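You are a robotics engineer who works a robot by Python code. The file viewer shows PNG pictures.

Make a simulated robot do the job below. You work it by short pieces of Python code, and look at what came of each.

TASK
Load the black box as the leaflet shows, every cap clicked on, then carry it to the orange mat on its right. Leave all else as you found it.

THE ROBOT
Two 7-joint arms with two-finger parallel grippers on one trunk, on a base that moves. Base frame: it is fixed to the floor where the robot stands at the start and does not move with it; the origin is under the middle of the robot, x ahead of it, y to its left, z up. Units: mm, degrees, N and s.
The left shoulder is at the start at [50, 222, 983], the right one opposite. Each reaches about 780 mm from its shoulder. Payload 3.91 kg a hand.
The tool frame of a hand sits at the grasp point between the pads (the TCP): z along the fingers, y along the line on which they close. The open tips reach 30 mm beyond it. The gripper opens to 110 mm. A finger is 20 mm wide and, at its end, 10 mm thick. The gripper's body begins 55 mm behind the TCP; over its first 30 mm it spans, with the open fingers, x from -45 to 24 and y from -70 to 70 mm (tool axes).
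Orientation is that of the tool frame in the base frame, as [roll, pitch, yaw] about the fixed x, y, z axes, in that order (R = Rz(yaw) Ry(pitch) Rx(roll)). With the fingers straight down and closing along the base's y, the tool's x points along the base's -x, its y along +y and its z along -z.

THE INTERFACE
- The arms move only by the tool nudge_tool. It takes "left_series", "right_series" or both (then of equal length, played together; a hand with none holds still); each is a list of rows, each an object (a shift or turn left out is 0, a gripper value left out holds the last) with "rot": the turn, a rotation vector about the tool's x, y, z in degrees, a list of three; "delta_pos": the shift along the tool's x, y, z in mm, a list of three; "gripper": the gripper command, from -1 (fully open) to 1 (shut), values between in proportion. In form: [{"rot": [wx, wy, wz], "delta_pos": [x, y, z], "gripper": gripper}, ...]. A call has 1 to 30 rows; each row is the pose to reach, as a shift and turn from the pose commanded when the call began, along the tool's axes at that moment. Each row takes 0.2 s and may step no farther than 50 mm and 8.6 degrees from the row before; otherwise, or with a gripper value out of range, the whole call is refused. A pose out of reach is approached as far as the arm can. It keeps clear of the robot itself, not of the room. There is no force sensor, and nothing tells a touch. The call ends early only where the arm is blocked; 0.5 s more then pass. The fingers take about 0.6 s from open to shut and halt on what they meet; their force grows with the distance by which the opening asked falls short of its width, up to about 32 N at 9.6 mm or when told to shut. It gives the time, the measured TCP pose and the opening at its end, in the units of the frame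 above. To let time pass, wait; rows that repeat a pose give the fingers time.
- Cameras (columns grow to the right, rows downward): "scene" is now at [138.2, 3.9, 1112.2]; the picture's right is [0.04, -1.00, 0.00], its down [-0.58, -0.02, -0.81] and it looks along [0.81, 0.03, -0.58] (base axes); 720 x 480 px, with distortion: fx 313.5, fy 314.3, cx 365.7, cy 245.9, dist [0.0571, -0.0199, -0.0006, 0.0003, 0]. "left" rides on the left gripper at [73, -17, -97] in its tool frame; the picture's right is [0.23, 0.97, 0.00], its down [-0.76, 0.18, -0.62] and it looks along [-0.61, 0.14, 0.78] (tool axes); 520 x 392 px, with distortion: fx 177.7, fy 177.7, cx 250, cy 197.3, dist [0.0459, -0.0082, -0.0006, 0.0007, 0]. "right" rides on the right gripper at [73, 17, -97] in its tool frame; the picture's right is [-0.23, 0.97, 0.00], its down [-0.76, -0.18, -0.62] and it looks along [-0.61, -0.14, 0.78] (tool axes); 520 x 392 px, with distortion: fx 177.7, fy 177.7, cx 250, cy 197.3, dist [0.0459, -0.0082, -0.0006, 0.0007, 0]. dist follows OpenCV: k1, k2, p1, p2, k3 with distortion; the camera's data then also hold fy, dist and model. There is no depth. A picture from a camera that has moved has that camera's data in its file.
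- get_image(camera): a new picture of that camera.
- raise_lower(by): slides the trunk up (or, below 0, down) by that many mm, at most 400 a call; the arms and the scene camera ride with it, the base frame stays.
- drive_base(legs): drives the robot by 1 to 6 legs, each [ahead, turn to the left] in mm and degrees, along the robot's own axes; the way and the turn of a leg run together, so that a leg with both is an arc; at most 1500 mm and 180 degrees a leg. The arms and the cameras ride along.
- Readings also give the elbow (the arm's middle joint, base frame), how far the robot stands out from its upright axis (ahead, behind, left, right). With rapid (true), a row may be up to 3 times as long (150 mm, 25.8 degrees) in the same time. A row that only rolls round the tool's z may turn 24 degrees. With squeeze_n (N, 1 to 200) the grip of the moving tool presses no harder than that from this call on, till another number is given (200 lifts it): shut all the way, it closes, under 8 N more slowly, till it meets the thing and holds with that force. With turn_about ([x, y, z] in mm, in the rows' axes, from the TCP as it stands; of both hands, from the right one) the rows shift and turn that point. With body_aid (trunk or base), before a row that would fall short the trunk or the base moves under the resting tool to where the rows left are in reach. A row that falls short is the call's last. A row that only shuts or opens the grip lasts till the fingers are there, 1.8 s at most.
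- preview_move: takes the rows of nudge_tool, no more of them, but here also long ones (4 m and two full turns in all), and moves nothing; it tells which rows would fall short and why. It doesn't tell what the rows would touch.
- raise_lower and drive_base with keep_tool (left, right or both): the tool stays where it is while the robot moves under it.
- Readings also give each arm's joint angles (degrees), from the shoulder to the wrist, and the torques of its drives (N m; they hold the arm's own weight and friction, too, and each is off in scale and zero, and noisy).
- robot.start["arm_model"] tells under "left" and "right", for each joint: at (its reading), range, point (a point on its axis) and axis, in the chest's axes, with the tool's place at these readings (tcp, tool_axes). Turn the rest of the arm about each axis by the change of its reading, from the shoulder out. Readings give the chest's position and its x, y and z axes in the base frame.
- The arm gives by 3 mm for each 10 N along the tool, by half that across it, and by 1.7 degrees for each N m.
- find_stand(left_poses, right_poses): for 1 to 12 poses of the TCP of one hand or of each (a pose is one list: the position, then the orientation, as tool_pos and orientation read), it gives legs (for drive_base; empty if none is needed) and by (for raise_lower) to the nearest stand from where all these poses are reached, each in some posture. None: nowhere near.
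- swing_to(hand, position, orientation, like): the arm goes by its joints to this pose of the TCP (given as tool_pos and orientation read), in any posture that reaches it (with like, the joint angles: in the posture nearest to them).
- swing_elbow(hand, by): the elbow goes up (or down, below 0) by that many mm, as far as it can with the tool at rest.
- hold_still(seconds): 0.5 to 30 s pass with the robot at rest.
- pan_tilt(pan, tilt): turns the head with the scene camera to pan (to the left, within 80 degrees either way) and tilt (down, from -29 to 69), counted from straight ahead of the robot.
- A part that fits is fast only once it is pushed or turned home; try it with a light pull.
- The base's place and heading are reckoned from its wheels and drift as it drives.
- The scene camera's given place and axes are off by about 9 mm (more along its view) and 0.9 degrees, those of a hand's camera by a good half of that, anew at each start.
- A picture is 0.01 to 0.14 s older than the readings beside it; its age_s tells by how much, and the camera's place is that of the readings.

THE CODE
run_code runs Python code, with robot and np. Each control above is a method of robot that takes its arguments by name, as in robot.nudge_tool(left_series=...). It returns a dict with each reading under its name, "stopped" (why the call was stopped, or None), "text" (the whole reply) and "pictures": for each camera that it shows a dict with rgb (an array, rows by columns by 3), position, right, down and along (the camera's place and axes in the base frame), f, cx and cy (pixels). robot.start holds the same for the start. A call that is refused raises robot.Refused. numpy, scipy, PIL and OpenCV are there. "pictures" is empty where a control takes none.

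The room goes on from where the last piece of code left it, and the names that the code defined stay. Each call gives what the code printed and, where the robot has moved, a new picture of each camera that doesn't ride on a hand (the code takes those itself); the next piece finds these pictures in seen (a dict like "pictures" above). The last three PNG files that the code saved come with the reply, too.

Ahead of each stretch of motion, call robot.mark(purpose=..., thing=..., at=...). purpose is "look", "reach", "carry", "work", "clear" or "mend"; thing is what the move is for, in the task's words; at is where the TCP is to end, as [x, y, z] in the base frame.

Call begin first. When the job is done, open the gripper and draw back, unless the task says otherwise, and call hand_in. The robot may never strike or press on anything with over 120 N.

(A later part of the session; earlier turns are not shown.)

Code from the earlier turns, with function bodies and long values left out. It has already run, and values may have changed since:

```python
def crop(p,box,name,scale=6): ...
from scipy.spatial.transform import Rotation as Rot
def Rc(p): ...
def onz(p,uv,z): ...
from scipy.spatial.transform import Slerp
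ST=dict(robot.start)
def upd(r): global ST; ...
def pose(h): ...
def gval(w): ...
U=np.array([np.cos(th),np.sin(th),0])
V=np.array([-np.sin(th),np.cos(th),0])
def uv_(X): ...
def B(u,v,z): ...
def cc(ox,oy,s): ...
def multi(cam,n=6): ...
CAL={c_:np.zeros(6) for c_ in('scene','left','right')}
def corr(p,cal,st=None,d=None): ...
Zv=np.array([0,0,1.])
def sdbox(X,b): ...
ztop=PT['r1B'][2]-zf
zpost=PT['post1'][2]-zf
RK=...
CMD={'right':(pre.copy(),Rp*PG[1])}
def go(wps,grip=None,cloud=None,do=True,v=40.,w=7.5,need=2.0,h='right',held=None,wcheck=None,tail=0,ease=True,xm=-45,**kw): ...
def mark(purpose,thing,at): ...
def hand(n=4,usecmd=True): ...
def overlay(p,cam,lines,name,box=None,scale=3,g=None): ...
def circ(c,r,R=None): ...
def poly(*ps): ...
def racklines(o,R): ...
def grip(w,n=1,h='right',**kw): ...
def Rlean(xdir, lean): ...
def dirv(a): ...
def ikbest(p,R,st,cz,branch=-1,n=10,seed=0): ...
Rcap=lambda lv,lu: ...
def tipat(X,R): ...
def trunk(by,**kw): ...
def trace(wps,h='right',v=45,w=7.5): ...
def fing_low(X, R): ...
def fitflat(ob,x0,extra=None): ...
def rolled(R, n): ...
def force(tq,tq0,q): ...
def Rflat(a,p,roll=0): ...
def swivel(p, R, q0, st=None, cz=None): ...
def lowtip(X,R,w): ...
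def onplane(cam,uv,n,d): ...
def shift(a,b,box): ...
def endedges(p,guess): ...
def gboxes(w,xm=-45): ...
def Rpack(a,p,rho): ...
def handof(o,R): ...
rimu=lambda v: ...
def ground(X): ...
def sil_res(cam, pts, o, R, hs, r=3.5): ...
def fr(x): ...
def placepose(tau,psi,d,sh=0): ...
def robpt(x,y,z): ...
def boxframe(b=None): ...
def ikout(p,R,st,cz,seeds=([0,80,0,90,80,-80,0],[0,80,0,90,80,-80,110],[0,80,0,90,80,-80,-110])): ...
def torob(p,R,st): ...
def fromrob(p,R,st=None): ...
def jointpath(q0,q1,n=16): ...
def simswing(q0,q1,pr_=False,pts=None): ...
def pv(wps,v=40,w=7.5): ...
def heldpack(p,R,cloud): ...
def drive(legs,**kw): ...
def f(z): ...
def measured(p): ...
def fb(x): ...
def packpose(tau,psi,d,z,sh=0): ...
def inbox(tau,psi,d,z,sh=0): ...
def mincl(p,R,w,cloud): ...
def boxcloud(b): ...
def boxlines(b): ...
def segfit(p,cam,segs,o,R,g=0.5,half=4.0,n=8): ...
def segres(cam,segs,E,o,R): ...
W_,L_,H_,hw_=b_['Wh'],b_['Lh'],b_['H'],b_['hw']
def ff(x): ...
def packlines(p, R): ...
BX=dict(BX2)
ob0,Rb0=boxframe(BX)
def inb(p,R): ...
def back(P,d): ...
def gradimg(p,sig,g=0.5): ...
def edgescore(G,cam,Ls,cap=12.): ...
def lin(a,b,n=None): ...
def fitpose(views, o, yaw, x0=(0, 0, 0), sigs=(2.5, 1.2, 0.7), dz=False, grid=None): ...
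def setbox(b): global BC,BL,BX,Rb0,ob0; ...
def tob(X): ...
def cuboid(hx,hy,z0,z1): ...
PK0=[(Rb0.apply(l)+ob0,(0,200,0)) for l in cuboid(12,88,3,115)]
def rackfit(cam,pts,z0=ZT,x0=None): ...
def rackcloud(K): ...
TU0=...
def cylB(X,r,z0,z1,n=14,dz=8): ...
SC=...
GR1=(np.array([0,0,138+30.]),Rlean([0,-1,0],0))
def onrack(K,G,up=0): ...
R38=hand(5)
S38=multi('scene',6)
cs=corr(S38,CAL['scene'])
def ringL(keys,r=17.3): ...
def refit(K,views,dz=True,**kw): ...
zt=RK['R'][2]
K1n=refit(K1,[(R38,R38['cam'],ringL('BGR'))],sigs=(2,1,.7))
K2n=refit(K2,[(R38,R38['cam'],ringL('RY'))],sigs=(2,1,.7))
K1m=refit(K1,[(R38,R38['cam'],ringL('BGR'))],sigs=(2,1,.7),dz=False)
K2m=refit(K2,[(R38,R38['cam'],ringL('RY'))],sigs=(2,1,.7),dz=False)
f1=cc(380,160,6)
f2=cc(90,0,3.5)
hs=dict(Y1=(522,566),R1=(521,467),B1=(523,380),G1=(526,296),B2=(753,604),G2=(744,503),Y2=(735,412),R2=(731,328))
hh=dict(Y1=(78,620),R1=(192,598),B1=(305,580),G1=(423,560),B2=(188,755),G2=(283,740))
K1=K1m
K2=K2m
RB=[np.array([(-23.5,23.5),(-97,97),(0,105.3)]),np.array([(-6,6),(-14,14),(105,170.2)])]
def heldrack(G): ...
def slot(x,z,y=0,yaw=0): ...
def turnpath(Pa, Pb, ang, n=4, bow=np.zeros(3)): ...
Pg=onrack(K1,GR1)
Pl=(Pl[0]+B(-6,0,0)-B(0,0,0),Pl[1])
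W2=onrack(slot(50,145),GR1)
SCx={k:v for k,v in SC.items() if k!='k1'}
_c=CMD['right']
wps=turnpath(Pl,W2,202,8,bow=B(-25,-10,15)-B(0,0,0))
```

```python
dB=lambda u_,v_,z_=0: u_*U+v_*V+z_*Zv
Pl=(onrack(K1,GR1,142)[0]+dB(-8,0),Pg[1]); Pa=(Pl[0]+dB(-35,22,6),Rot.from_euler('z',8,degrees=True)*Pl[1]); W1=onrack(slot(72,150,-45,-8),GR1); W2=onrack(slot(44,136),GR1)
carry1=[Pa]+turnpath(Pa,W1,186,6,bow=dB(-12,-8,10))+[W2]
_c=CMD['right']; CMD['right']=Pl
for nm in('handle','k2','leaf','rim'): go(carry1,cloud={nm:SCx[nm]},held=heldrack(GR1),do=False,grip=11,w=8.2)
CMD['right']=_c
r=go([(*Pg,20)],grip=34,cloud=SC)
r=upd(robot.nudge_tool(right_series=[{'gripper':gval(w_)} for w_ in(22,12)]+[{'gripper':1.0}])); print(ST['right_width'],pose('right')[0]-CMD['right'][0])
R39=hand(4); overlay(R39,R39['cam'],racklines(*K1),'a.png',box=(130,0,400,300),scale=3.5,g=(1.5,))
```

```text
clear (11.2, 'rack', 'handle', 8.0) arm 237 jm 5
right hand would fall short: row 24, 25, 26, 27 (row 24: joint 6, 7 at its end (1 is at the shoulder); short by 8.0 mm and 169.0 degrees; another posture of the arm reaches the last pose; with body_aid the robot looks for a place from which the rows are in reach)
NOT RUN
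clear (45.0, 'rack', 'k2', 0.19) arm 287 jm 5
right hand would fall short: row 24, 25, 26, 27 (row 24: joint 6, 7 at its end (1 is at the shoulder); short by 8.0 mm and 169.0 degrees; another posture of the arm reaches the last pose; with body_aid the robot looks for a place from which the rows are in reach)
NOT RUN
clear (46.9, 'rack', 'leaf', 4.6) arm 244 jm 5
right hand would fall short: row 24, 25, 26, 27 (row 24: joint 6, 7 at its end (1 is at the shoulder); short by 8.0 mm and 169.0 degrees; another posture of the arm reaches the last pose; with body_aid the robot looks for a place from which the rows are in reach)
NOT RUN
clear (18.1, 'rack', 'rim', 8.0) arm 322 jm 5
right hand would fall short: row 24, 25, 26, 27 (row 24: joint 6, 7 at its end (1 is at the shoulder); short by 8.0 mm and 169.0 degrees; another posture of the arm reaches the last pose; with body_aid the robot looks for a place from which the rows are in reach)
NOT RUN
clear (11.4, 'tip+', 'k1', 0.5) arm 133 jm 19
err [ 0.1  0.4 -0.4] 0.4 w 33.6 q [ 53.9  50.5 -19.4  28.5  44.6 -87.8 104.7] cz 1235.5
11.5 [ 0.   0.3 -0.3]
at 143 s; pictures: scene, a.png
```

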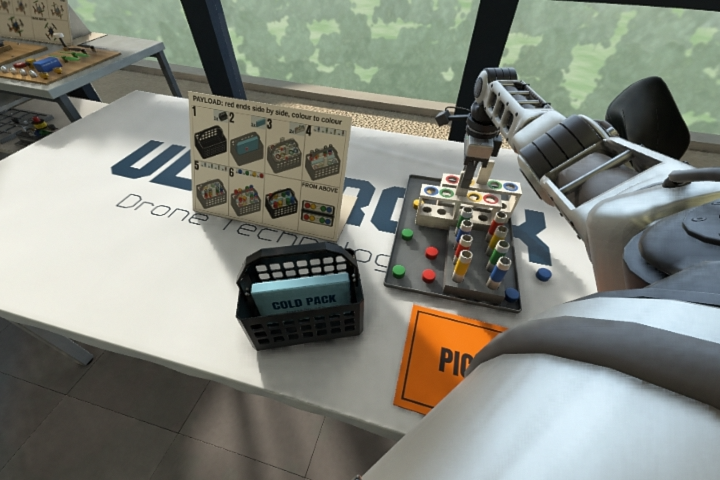

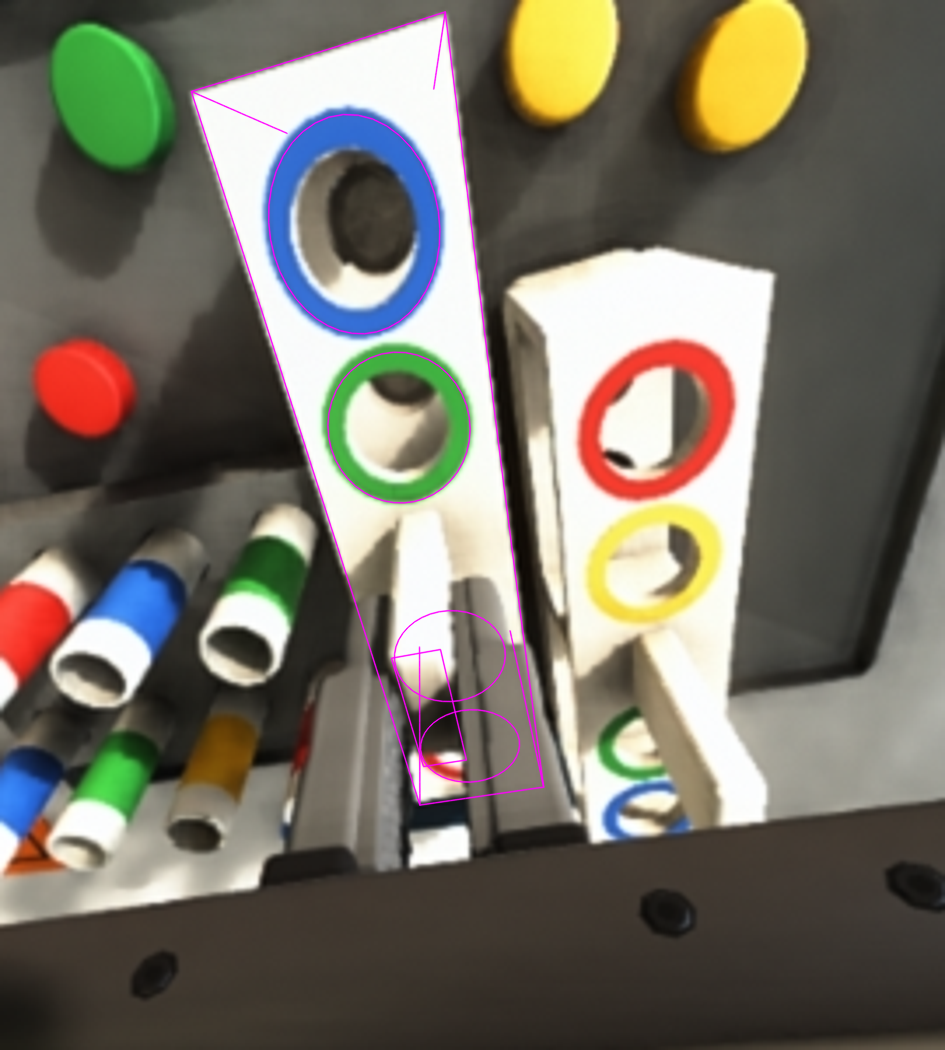

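```python
Pl=(onrack(K1,GR1,134)[0]+dB(-5,0),Pg[1]); Pa=(Pl[0]+dB(-35,22,8),Rot.from_euler('z',8,degrees=True)*Pl[1])
tp=turnpath(Pa,W1,186,6,bow=dB(-12,-8,10))
c1=[(*onrack(K1,GR1,25),16),(*onrack(K1,GR1,105),35),Pl,Pa,tp[0]]; c2=tp[1:]+[W2]
mark('carry','rack',onrack(slot(37,0),GR1)[0])
r=go(c1,cloud=SCx,held=heldrack(GR1),w=8.2,need=8)
if r:
    R40=hand(3)
    def inhand(p,G): 
        R=p['T'][1]*G[1].inv(); return p['T'][0]-R.apply(G[0]),R
    overlay(R40,R40['cam'],racklines(*inhand(R40,GR1)),'a.png',box=(130,0,400,300),scale=3,g=(1.5,))
    go(c2,cloud=SCx,held=heldrack(GR1),w=8.2,need=8,do=False)
```

```text
clear (13.1, 'rack', 'k2', 0.62) arm 151 jm 8
err [-0.  -1.9  0.2] 0.1 w 11.5 q [  53.7   65.2  -30.4   73.8   67.7 -109.6   98.3] cz 1236.1
clear (11.2, 'rack', 'handle', 6.0) arm 237 jm 8
rows 22 every row is in reach
at 145 s; pictures: scene, a.png
```

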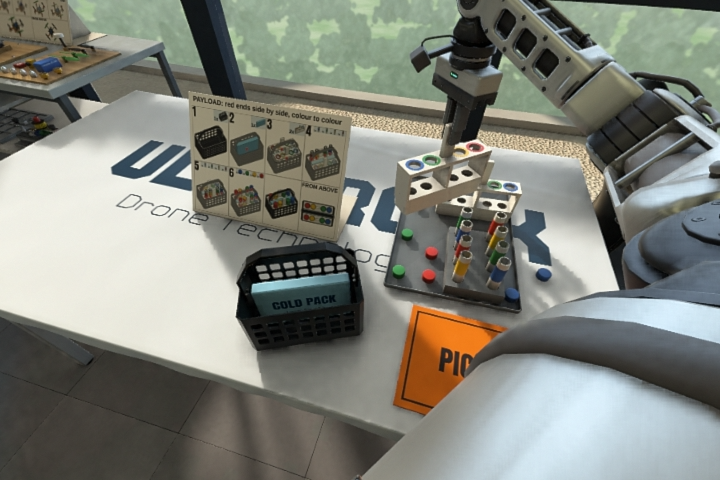

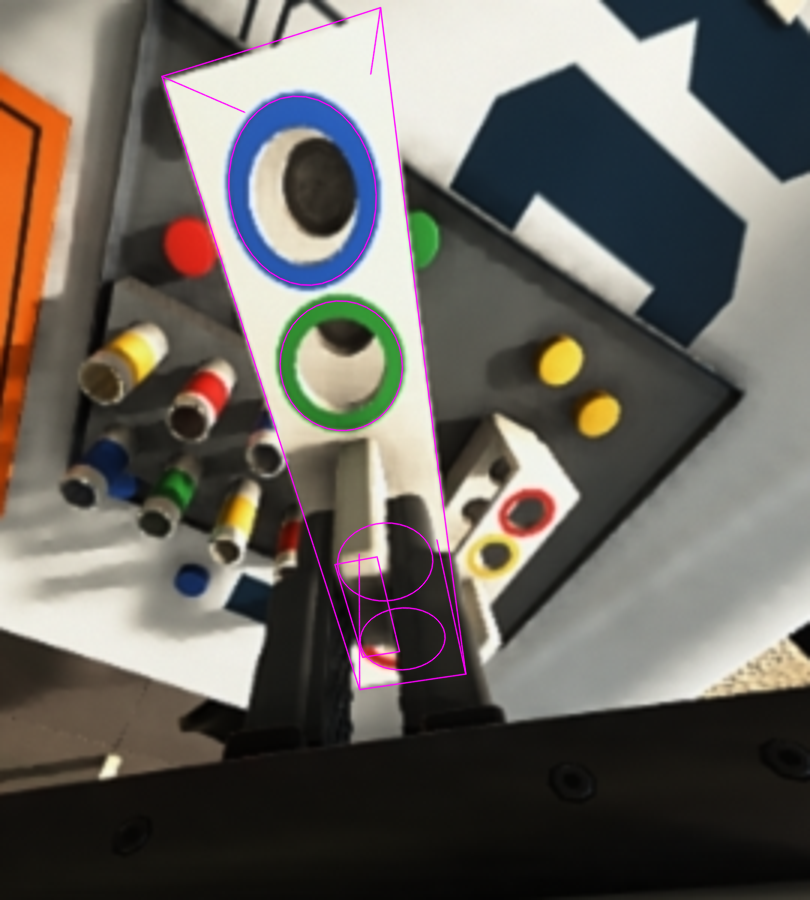

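```python
r=go(c2,cloud=SCx,held=heldrack(GR1),w=8.2,need=8)
R41=hand(5); S41=multi('scene',5); cs=corr(S41,CAL['scene'])
overlay(R41,R41['cam'],[(l,(0,200,0)) for l in racklines(*inhand(R41,GR1))]+boxlines(BX)+[(l[0],(255,128,0)) for l in PK0],'a.png',box=(110,0,430,300),scale=3.5,g=(0.7,))
overlay(S41,cs,[(l,(0,200,0)) for l in racklines(*inhand(R41,GR1))]+boxlines(BX),'b.png',box=(205,145,405,365),scale=5,g=(0.6,))
```

```text
clear (11.2, 'rack', 'handle', 6.0) arm 237 jm 8
err [-1.8 -1.1  0.3] 0.3 w 11.5 q [  75.8   39.4  -68.1   92.6   79.5 -102.9  -11.7] cz 1238.5
at 150 s; pictures: scene, a.png, b.png
```

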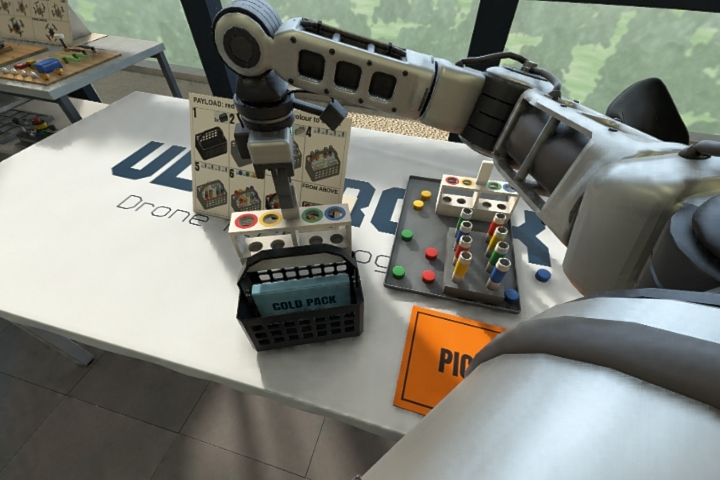

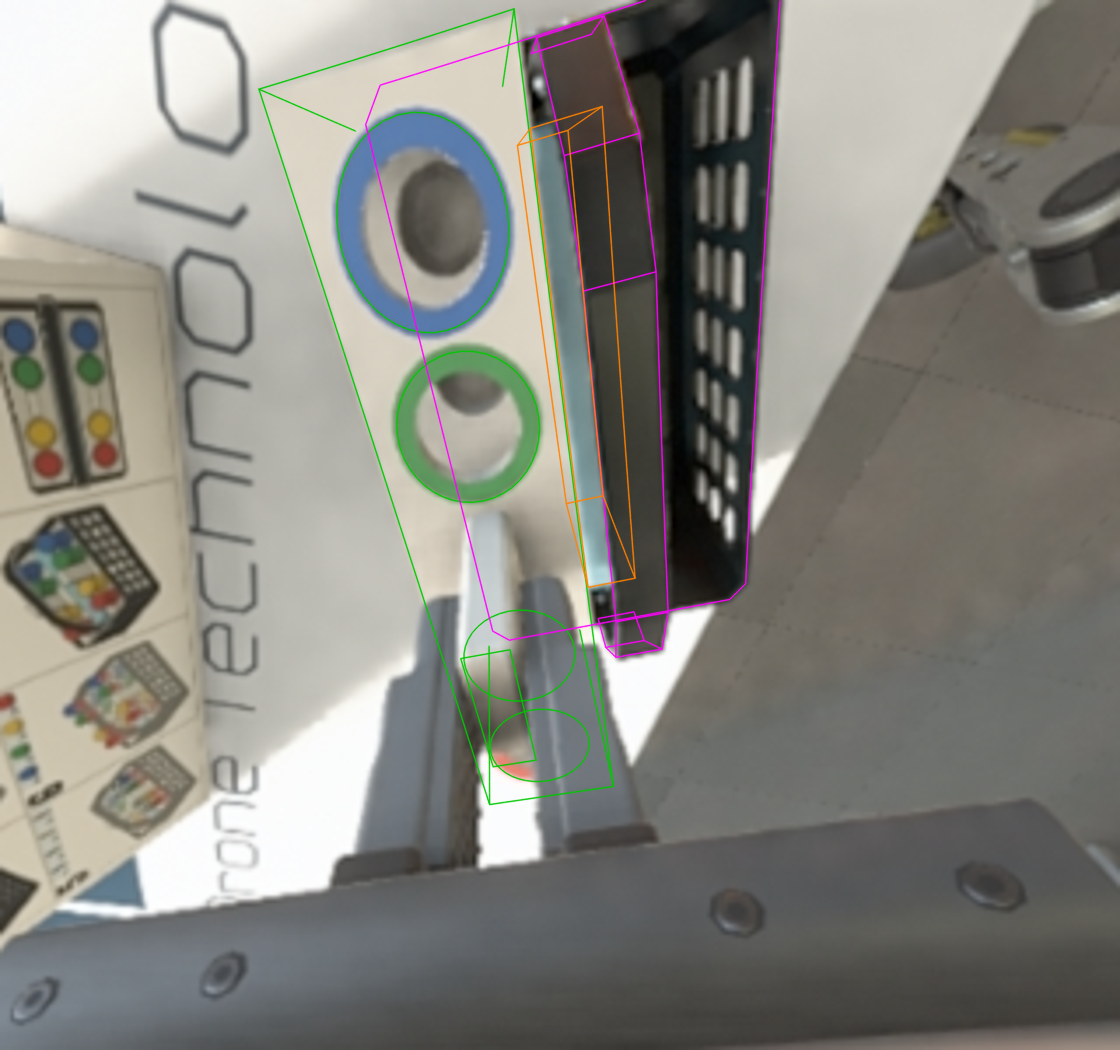

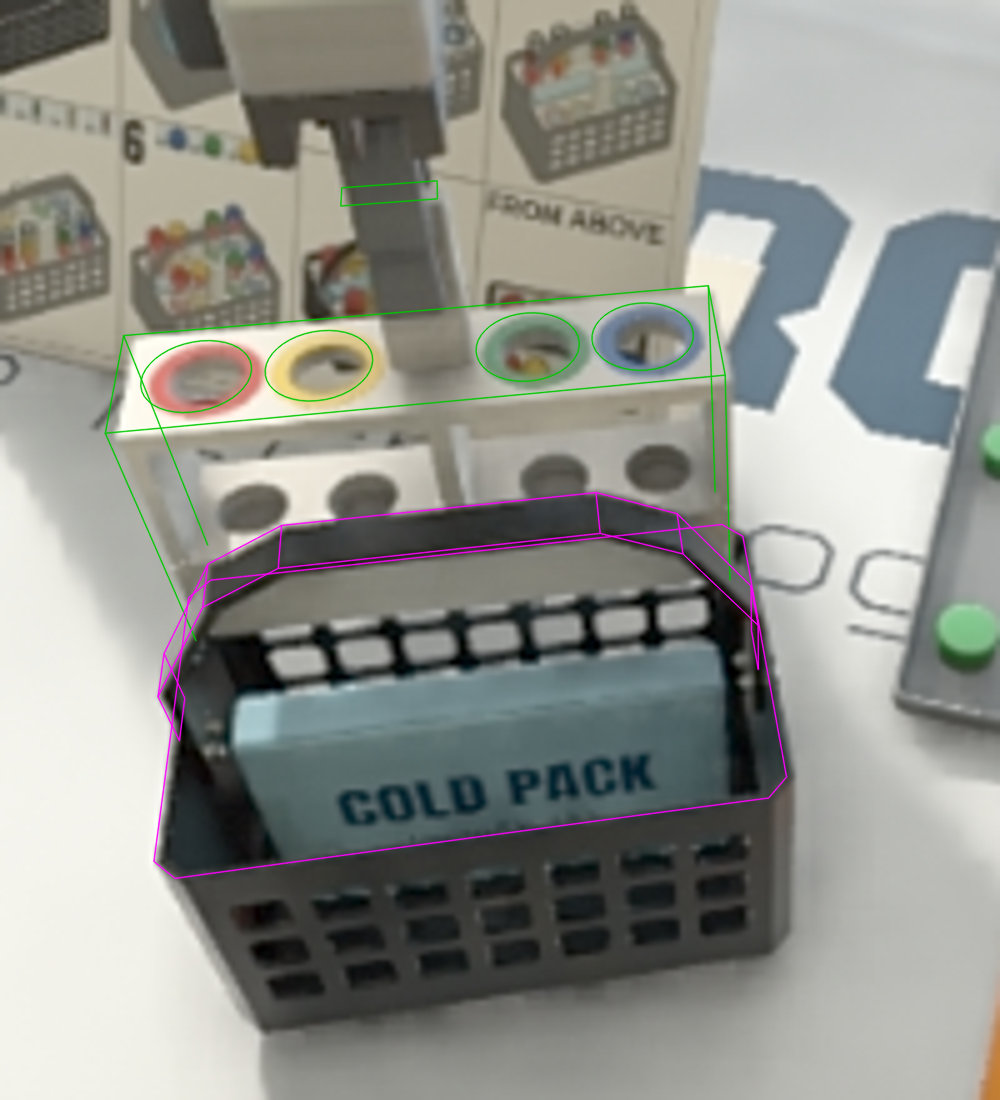

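```python
b_=BX; hw_=9.3
Lh_=[lin((-W_,-80,H_),(-W_,90,H_)),lin((-55,L_,H_),(-15,L_,H_)),lin((-15,-L_,H_),(8,-L_,H_)),lin((hw_,-45,b_['h1']-1),(hw_,45,b_['h1']-1)),lin((hw_,-b_['a1'],b_['h1']-1),(hw_,-b_['a2'],b_['h2']-1)),lin((-hw_,b_['a1'],b_['h1']-1),(-hw_,b_['a2'],b_['h2']-1)),lin((-8,b_['a2'],b_['h2']),(8,b_['a2'],b_['h2']))]
x,sc=fitpose([(R41,R41['cam'],Lh_)],ob0,BX['yaw'],sigs=(1.2,.7)); print(Rb0.inv().apply([x[0],x[1],0]),x[2],sc)
Kh=inhand(R41,GR1); Le=[lin((23,-95,zt),(23,-20,zt)),lin((-23,-95,zt),(-23,0,zt)),lin((-20,-97,zt),(20,-97,zt))]
x2,sc=fitpose([(R41,R41['cam'],ringL('BG',17.8)+Le)],Kh[0],Kh[1].as_euler('xyz',degrees=True)[2],sigs=(1.2,.7)); print(Rb0.inv().apply([x2[0],x2[1],0]),x2[2],sc,Kh[1].as_euler('xyz',degrees=True))
print([Rb0.inv().apply(m[0]-CMD['right'][0]) for m in measured(R41)],[np.degrees(Rb0.inv().apply((m[1]*CMD['right'][1].inv()).as_rotvec())) for m in measured(R41)])
```

```text
[-0.5  0.   0. ] 0.4886708751200912 2.565953149887861
[0.3 0.1 0. ] -0.2188963891998662 1.926105691320534 [0.  0.1 3.9]
[array([-0.1, -1.8,  1.2]), array([-1.9, -1. ,  0.3]), array([-1.5, -0.6, -0.2])] [array([ 0.1,  0.2, -0.1]), array([ 0.1,  0.3, -0.1]), array([ 0.2,  0.1, -0.1])]
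at 150 s; pictures: none, as the robot has not moved
```

```python
tq0=np.array(ST['right_joint torques'])
SL=lambda z,x=37.0:onrack(slot(x,z,0,0.4),GR1)
r=go([(*SL(126),9),(*SL(98),9)],cloud=SCx,held=heldrack(GR1),need=0.3)
print(force(ST['right_joint torques'],tq0,ST['right_joint angles']))
R42=hand(4); print([Rb0.inv().apply(m[0]-CMD['right'][0]) for m in measured(R42)])
overlay(R42,R42['cam'],[(l,(0,200,0)) for l in racklines(*inhand(R42,GR1))]+boxlines(BX)+[(l[0],(255,128,0)) for l in PK0],'a.png',box=(110,0,430,300),scale=3.5,g=(0.7,))
```

```text
clear (0.7, 'rack', 'rim', 1.43) arm 199 jm 16
err [-2.1 -0.4 -0.4] 0.2 w 11.5 q [ 71.5  40.  -69.8  94.5  76.2 -98.9 -11.3] cz 1238.5
[-1.1  1.1  0.6]
[array([-1.9, -0.7,  0.3]), array([-2.1, -0.2, -0.4]), array([-2.5, -1.1, -1.2])]
at 152 s; pictures: scene, a.png
```

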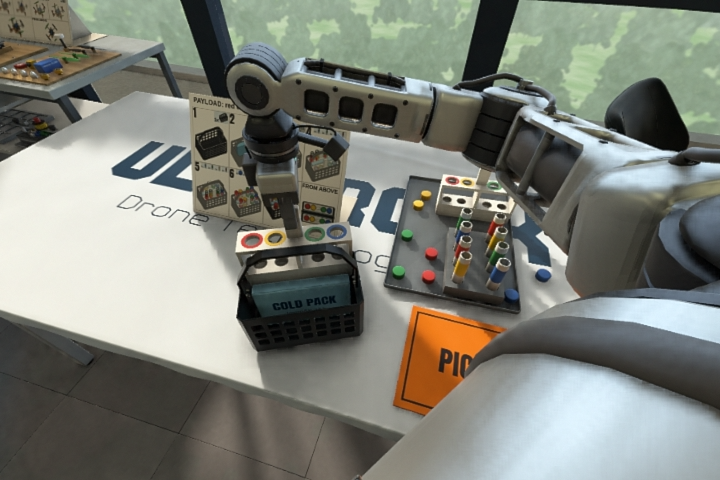

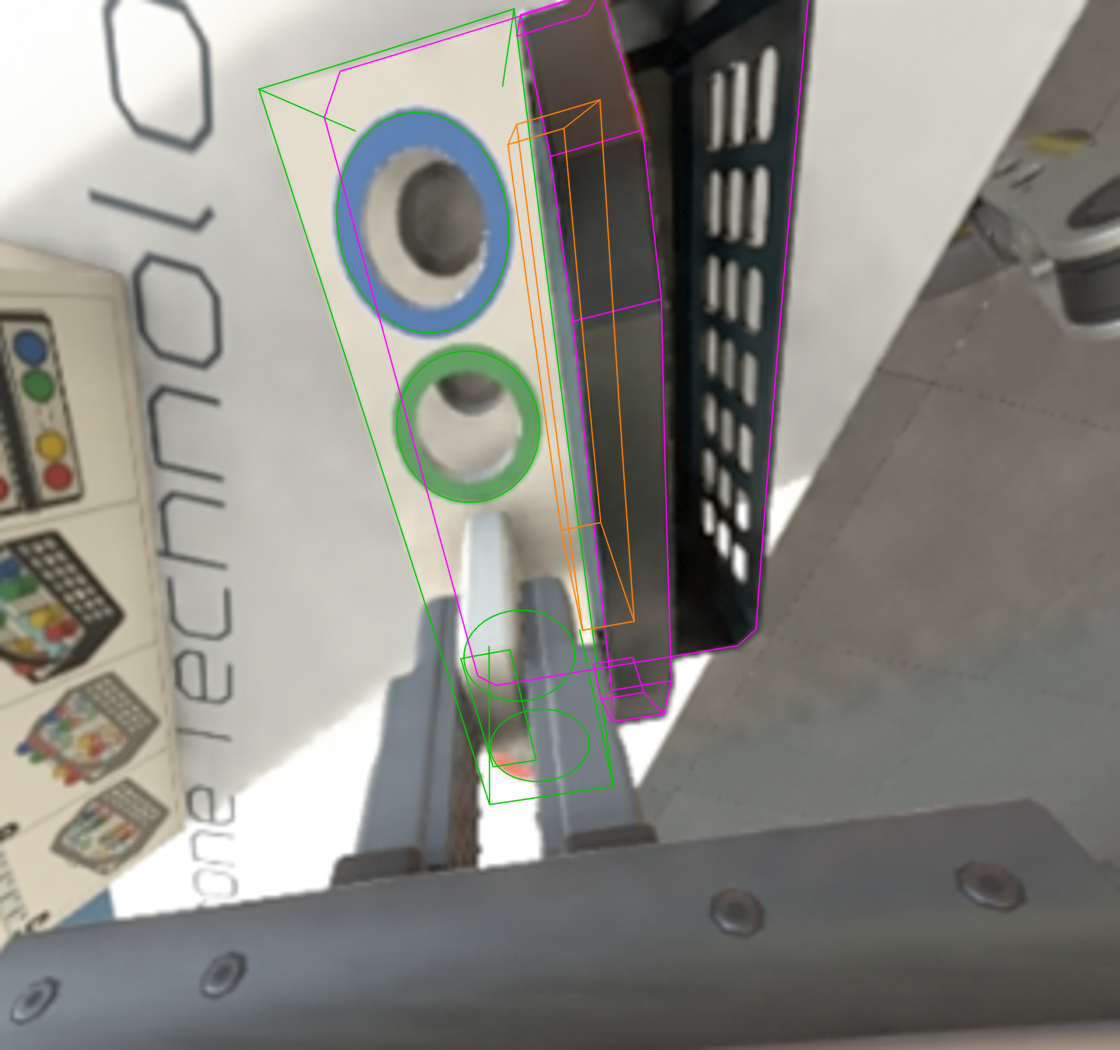

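```python
r=go([(*SL(85,38.6),12),(*SL(15,38.6),20),(*SL(1.0,38.6),7)],cloud=SCx,need=1)
print(force(ST['right_joint torques'],tq0,ST['right_joint angles']))
R43=hand(4); print([Rb0.inv().apply(m[0]-CMD['right'][0]) for m in measured(R43)])
overlay(R43,R43['cam'],[(l,(0,200,0)) for l in racklines(*inhand(R43,GR1))]+boxlines(BX)+[(l[0],(255,128,0)) for l in PK0],'a.png',box=(110,0,430,300),scale=3.5,g=(0.7,))
```

```text
clear (9.5, 'fin+', 'handle', 1.76) arm 103 jm 19
err [-0.6  0.1  0.9] 0.2 w 11.5 q [ 63.5  38.5 -75.1  89.1  69.3 -87.4 -13.7] cz 1237.8
[-0.5  3.2 -1.7]
[array([-2.2, -0.2,  1.2]), array([-0.6,  0.1,  0.9]), array([-1.4, -0.9,  0.5])]
at 154 s; pictures: scene, a.png
```

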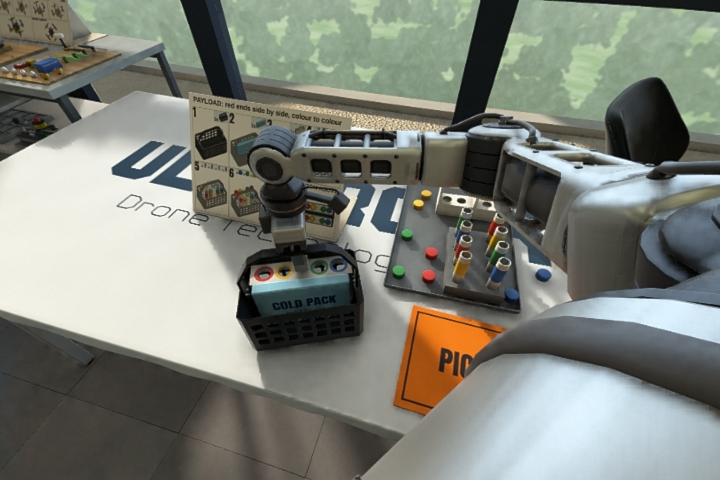

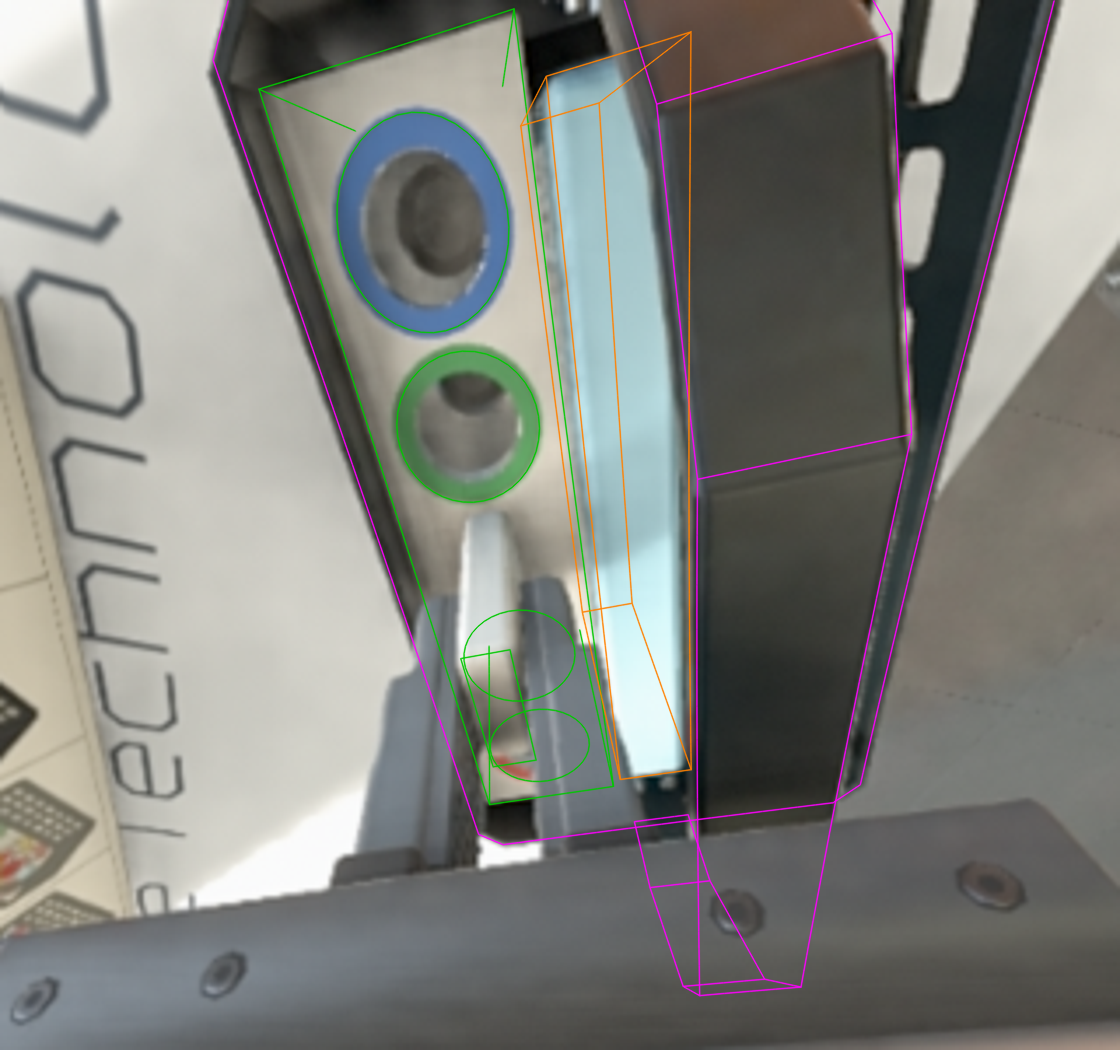

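```python
r=go([(*SL(-1.5,38.6),5)]); print(force(ST['right_joint torques'],tq0,ST['right_joint angles']),[Rb0.inv().apply(m[0]-CMD['right'][0]) for m in measured({**multi('right',1)})])
R2l=Rlean([1,0,0],18); GR2=tipat([4,0,139],R2l)
up1=SL(48,40); pre2=back(onrack(K2,GR2),62); mid=(0.5*(up1[0]+pre2[0])+[0,0,18],Slerp([0,1],Rot.concatenate([up1[1],pre2[1]]))(0.55))
SC['k1']=rackcloud(slot(37.5,0,0,0.2))
mark('clear','rack',up1[0]); grip(22)
R44=hand(3); overlay(R44,R44['cam'],[(l,(0,200,0)) for l in racklines(*inhand(R44,GR1))],'a.png',box=(110,0,430,300),scale=2.5,g=(0.7,))
wps=[(*up1,25),mid,pre2]; gf=lambda s:22 if s<1.15 else min(52,22+(s-1.15)*40)
trace(wps); go(wps,grip=gf,cloud=SC,do=False,v=45,w=8)
```

```text
err [-2.5 -0.2  0.3] 0.2 w 11.5 q [ 63.3  38.3 -75.2  88.7  69.2 -87.3 -13.8] cz 1237.9
[-0.5  2.4 -0.7] [array([-2.3, -1. ,  0.5]), array([-2.5, -0. ,  0.3]), array([-1.5, -0.9,  0.5])]
width 21.2
0.23 [ 66.  39. -77.  88.  72. -87. -14.] 0.0 28 [ 609.  307. 1144.]
0.7 [ 70.  40. -79.  90.  75. -88. -13.] 0.0 27 [ 614.  308. 1160.]
1.06 [ 74.  42. -82.  91.  78. -88. -16.] 0.0 27 [ 621.  298. 1177.]
1.23 [ 76.  48. -84.  93.  79. -87. -25.] 0.0 28 [ 630.  272. 1189.]
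1.4 [ 78.  53. -87.  94.  79. -86. -36.] 0.0 29 [ 636.  245. 1199.]
1.57 [ 80.  58. -88.  94.  78. -85. -46.] 0.0 30 [ 638.  220. 1207.]
1.73 [ 81.  63. -89.  94.  78. -84. -58.] 0.0 31 [ 638.  196. 1213.]
1.9 [ 81.  67. -89.  93.  77. -83. -69.] 0.0 32 [ 636.  174. 1217.]
2.07 [ 81.  71. -89.  90.  76. -81. -81.] 0.0 34 [ 633.  155. 1220.]
2.24 [ 80.  74. -89.  86.  76. -78. -92.] 0.0 37 [ 630.  141. 1220.]
2.41 [  79.   76.  -88.   81.   76.  -75. -104.] 0.0 40 [ 627.  130. 1221.]
2.58 [  77.   77.  -87.   75.   77.  -71. -117.] 0.0 44 [ 625.  124. 1220.]
2.75 [  76.   77.  -86.   67.   79.  -68. -130.] 0.0 42 [ 625.  123. 1218.]
2.92 [  74.   76.  -85.   57.   83.  -65. -144.] 0.0 28 [ 626.  129. 1215.]
3.0 [  74.   75.  -84.   51.   85.  -64. -152.] 0.0 20 [ 628.  135. 1212.]
clear (4.3, 'tip+', 'k1', 0.5) arm 112 jm 20
rows 15 every row is in reach
at 155 s; pictures: scene, a.png
```

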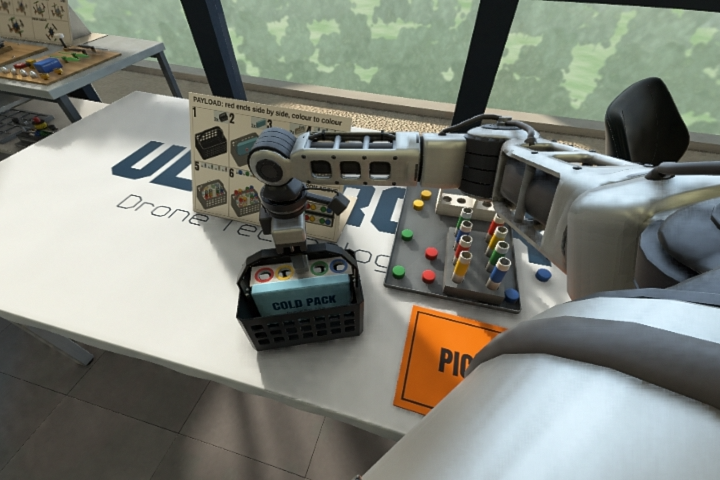

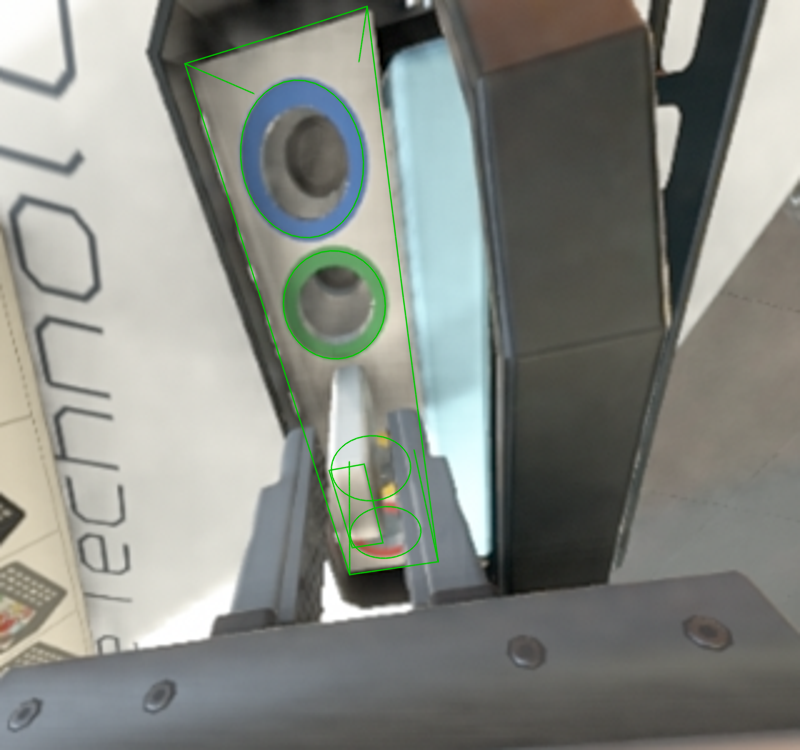

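```python
mark('reach','rack',onrack(K2,GR2)[0])
r=go(wps,grip=gf,cloud=SC,v=45,w=8)
R45=hand(5); S45=multi('scene',6); cs=corr(S45,CAL['scene'])
K2n=refit(K2,[(R45,R45['cam'],ringL('RYGB',17.8))],sigs=(2,1,.7),dz=False)
overlay(R45,R45['cam'],racklines(*K2n),'a.png',box=(60,20,460,300),scale=3)
overlay(S45,cs,boxlines(BX)+PK0+[(l,(0,200,0)) for l in racklines(*slot(37.5,0))[1:5]],'b.png',box=(215,215,395,365),scale=6,g=(0.6,))
print([uv_(m[0]-CMD['right'][0]) for m in measured(R45)])
```

```text
clear (4.3, 'tip+', 'k1', 0.5) arm 112 jm 20
err [-1.2 -0.8 -1.6] 0.5 w 51.6 q [  65.7   75.4  -73.2   52.2   81.1  -64.6 -152.2] cz 1238.0
d [1.2 1.5 0. ] sc 2.14 [962.8 278.5 754.3] 6.54
[array([-1.2, -1.6, -2. ]), array([-0.8, -1.2, -1.6]), array([-0.3, -2. , -1.8])]
at 158 s; pictures: scene, a.png, b.png
```

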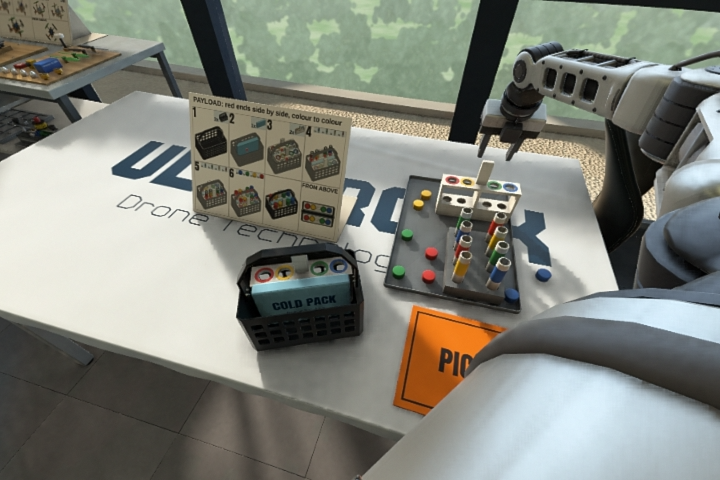

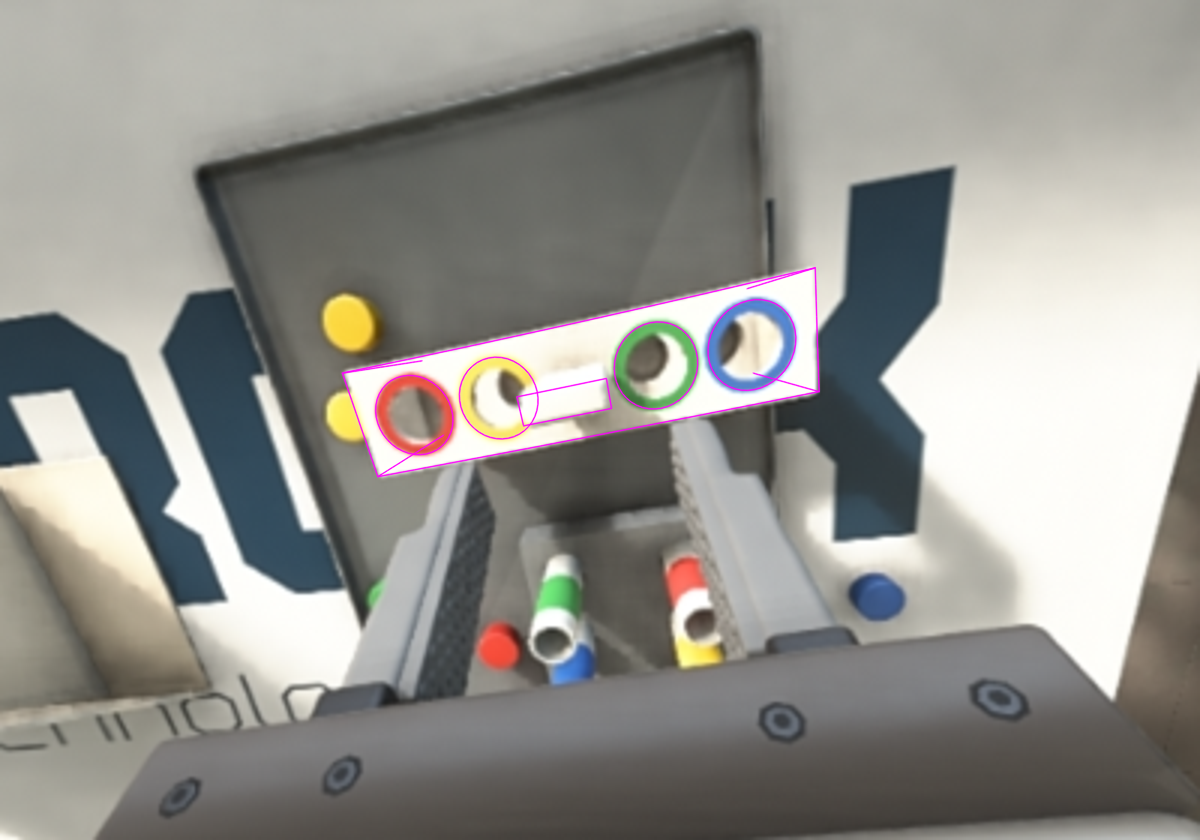

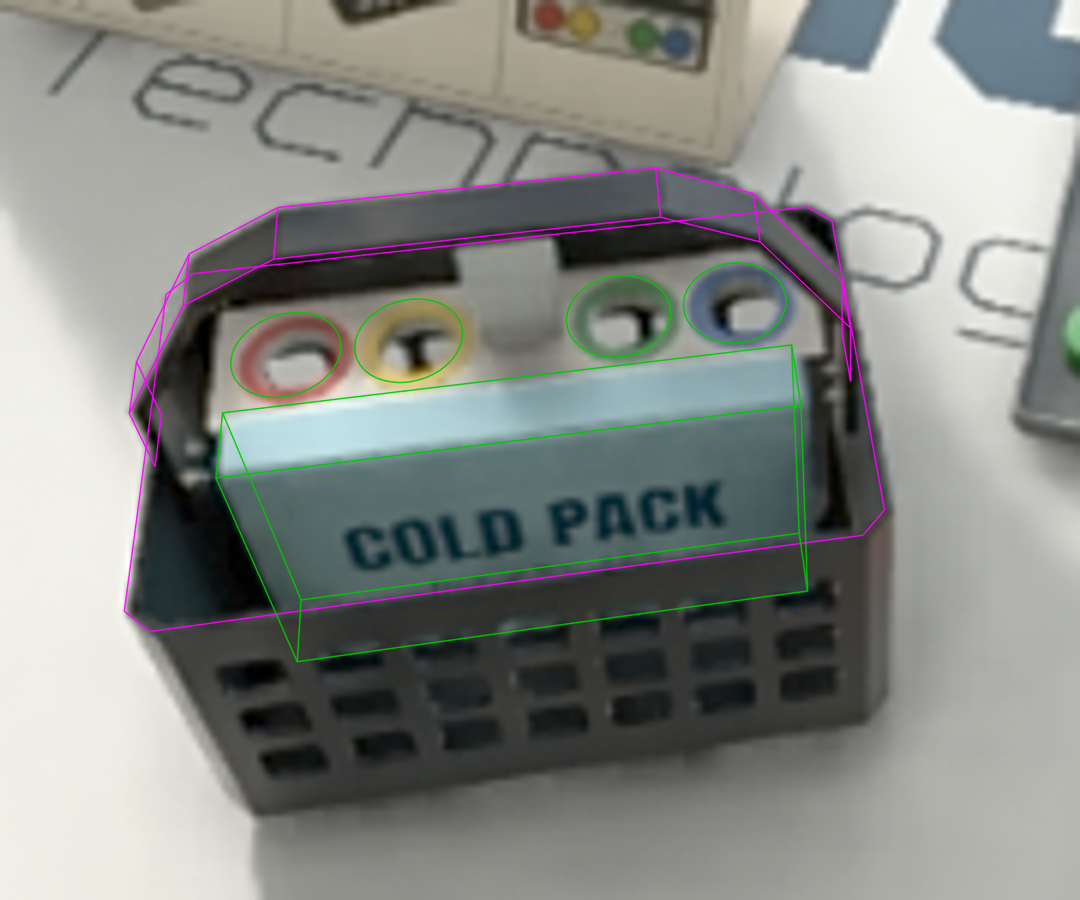

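```python
K2=(K2n[0]+dB(0.4,0.6),K2n[1]); SC['k2']=rackcloud(K2)
Pg=onrack(K2,GR2,1)
r=go([(*Pg,20)],grip=48,cloud=SC)
r=upd(robot.nudge_tool(right_series=[{'gripper':gval(w_)} for w_ in(38,29)]+[{'gripper':1.0}])); print(ST['right_width'],pose('right')[0]-CMD['right'][0])
R46=hand(4); overlay(R46,R46['cam'],racklines(*K2),'a.png',box=(60,20,460,300),scale=3,g=(1.5,))
SCx={k:v for k,v in SC.items() if k!='k2'}
def rk(P): return onrack(P,GR2)
def yawK(o,yaw_t): return np.array(o,float),Rot.from_euler('z',yaw_t-23.8,degrees=True)
y0=6.5; y1=BX['yaw']+23.8
c3=[(*onrack(K2,GR2,22),16),rk(yawK(K2[0]+dB(-20,6,105),y0)),rk(yawK(K2[0]+dB(-70,36,150),y0+3)),rk(yawK(B(700,440,960),y1-6)),rk(slot(20,226,-18)),rk(slot(-32,222,-3)),rk(slot(-48,205)),(*rk(slot(-44,136)),28)]
trace(c3); go(c3,cloud=SCx,held=heldrack(GR2),do=False)
```

```text
clear (8.9, 'tip-', 'k2', 0.5) arm 134 jm 9
err [-0.2 -0.3 -0.6] 0.5 w 47.7 q [  62.1   62.8  -71.6   30.2   84.4  -58.4 -163.2] cz 1238.0
27.8 [-0.1 -0.3 -0.7]
0.37 [  64.   63.  -72.   31.   84.  -60. -163.] 0.0 9 [ 632.  185. 1176.]
1.08 [  66.   66.  -73.   36.   83.  -62. -160.] 0.0 12 [ 632.  173. 1187.]
1.6 [  70.   72.  -74.   47.   80.  -68. -154.] 0.0 18 [ 631.  148. 1206.]
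2.14 [  75.   76.  -74.   56.   77.  -73. -150.] 0.0 22 [ 627.  130. 1220.]
2.74 [  78.   80.  -74.   68.   76.  -78. -144.] 0.0 28 [ 622.  113. 1228.]
3.11 [  79.   82.  -74.   78.   75.  -82. -138.] 0.0 33 [ 618.  102. 1232.]
3.29 [  81.   83.  -74.   87.   75.  -85. -133.] 0.0 30 [ 616.   98. 1234.]
3.48 [  82.   82.  -74.   95.   75.  -88. -127.] 0.0 27 [ 617.  100. 1236.]
3.67 [  84.   81.  -74.  102.   76.  -91. -122.] 0.0 24 [ 620.  108. 1237.]
3.86 [  87.   78.  -75.  107.   77.  -94. -117.] 0.0 21 [ 625.  121. 1239.]
4.05 [  91.   74.  -77.  111.   78.  -97. -111.] 0.0 18 [ 631.  141. 1244.]
4.28 [  95.   68.  -81.  113.   79.  -98. -105.] 0.0 17 [ 636.  169. 1252.]
4.5 [100.  62. -86. 114.  81. -97. -99.] 0.0 18 [ 638.  201. 1266.]
4.72 [104.  55. -91. 113.  84. -96. -93.] 0.0 19 [ 636.  236. 1284.]
4.95 [108.  47. -95. 111.  87. -94. -89.] 0.0 21 [ 627.  271. 1304.]
5.63 [111.  43. -97. 116.  89. -93. -81.] 0.0 22 [ 619.  288. 1320.]
7.0 [ 112.   40. -100.  121.   90.  -90.  -72.] 0.0 23 [ 613.  303. 1326.]
7.4 [ 110.   40. -103.  122.   86.  -87.  -71.] 0.0 22 [ 614.  306. 1316.]
7.8 [ 107.   40. -106.  122.   81.  -85.  -69.] 0.0 22 [ 617.  310. 1302.]
8.0 [ 105.   40. -106.  122.   79.  -85.  -69.] 0.0 22 [ 618.  312. 1293.]
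clear (11.2, 'rack', 'handle', 8.0) arm 198 jm 9
rows 22 every row is in reach
at 161 s; pictures: scene, a.png
```

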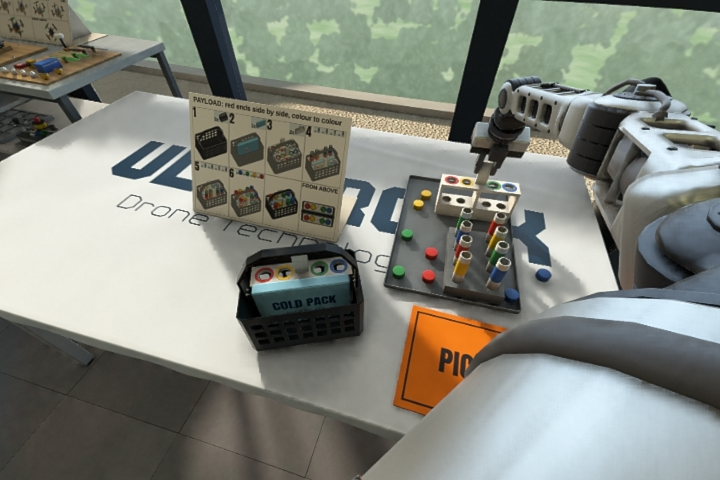

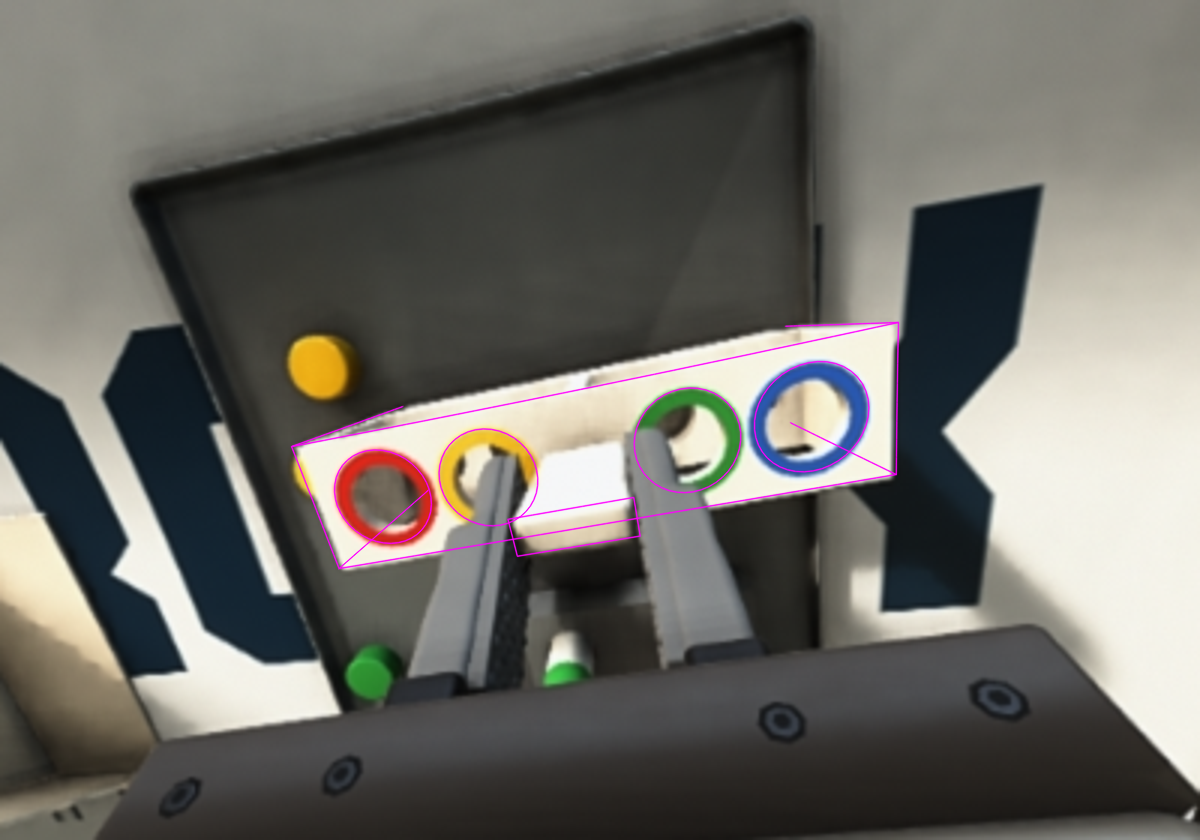

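```python
mark('carry','rack',rk(slot(-37.5,0))[0])
r=go(c3,cloud=SCx,held=heldrack(GR2),need=8)
R47=hand(5); S47=multi('scene',5); cs=corr(S47,CAL['scene'])
overlay(R47,R47['cam'],[(l,(0,200,0)) for l in racklines(*inhand(R47,GR2))]+boxlines(BX)+[(l[0],(255,128,0)) for l in PK0],'a.png',box=(100,20,420,260),scale=3.7,g=(0.7,))
overlay(S47,cs,[(l,(0,200,0)) for l in racklines(*inhand(R47,GR2))]+boxlines(BX),'b.png',box=(195,185,395,365),scale=5,g=(0.6,))
print([Rb0.inv().apply(m[0]-CMD['right'][0]) for m in measured(R47)],[np.degrees(Rb0.inv().apply((m[1]*CMD['right'][1].inv()).as_rotvec())) for m in measured(R47)])
```

```text
clear (11.2, 'rack', 'handle', 8.0) arm 198 jm 9
err [0.2 1.  0.3] 0.2 w 27.8 q [ 89.4  41.1 -88.9 122.7  72.9 -96.6 -71. ] cz 1235.7
[array([-1.2,  1.5, -0.5]), array([0.3, 1. , 0.3]), array([-0.1,  0.7, -0.4])] [array([ 0.2, -0.1, -0.1]), array([ 0.2, -0.1, -0.1]), array([ 0.3, -0. , -0.2])]
at 166 s; pictures: scene, a.png, b.png
```

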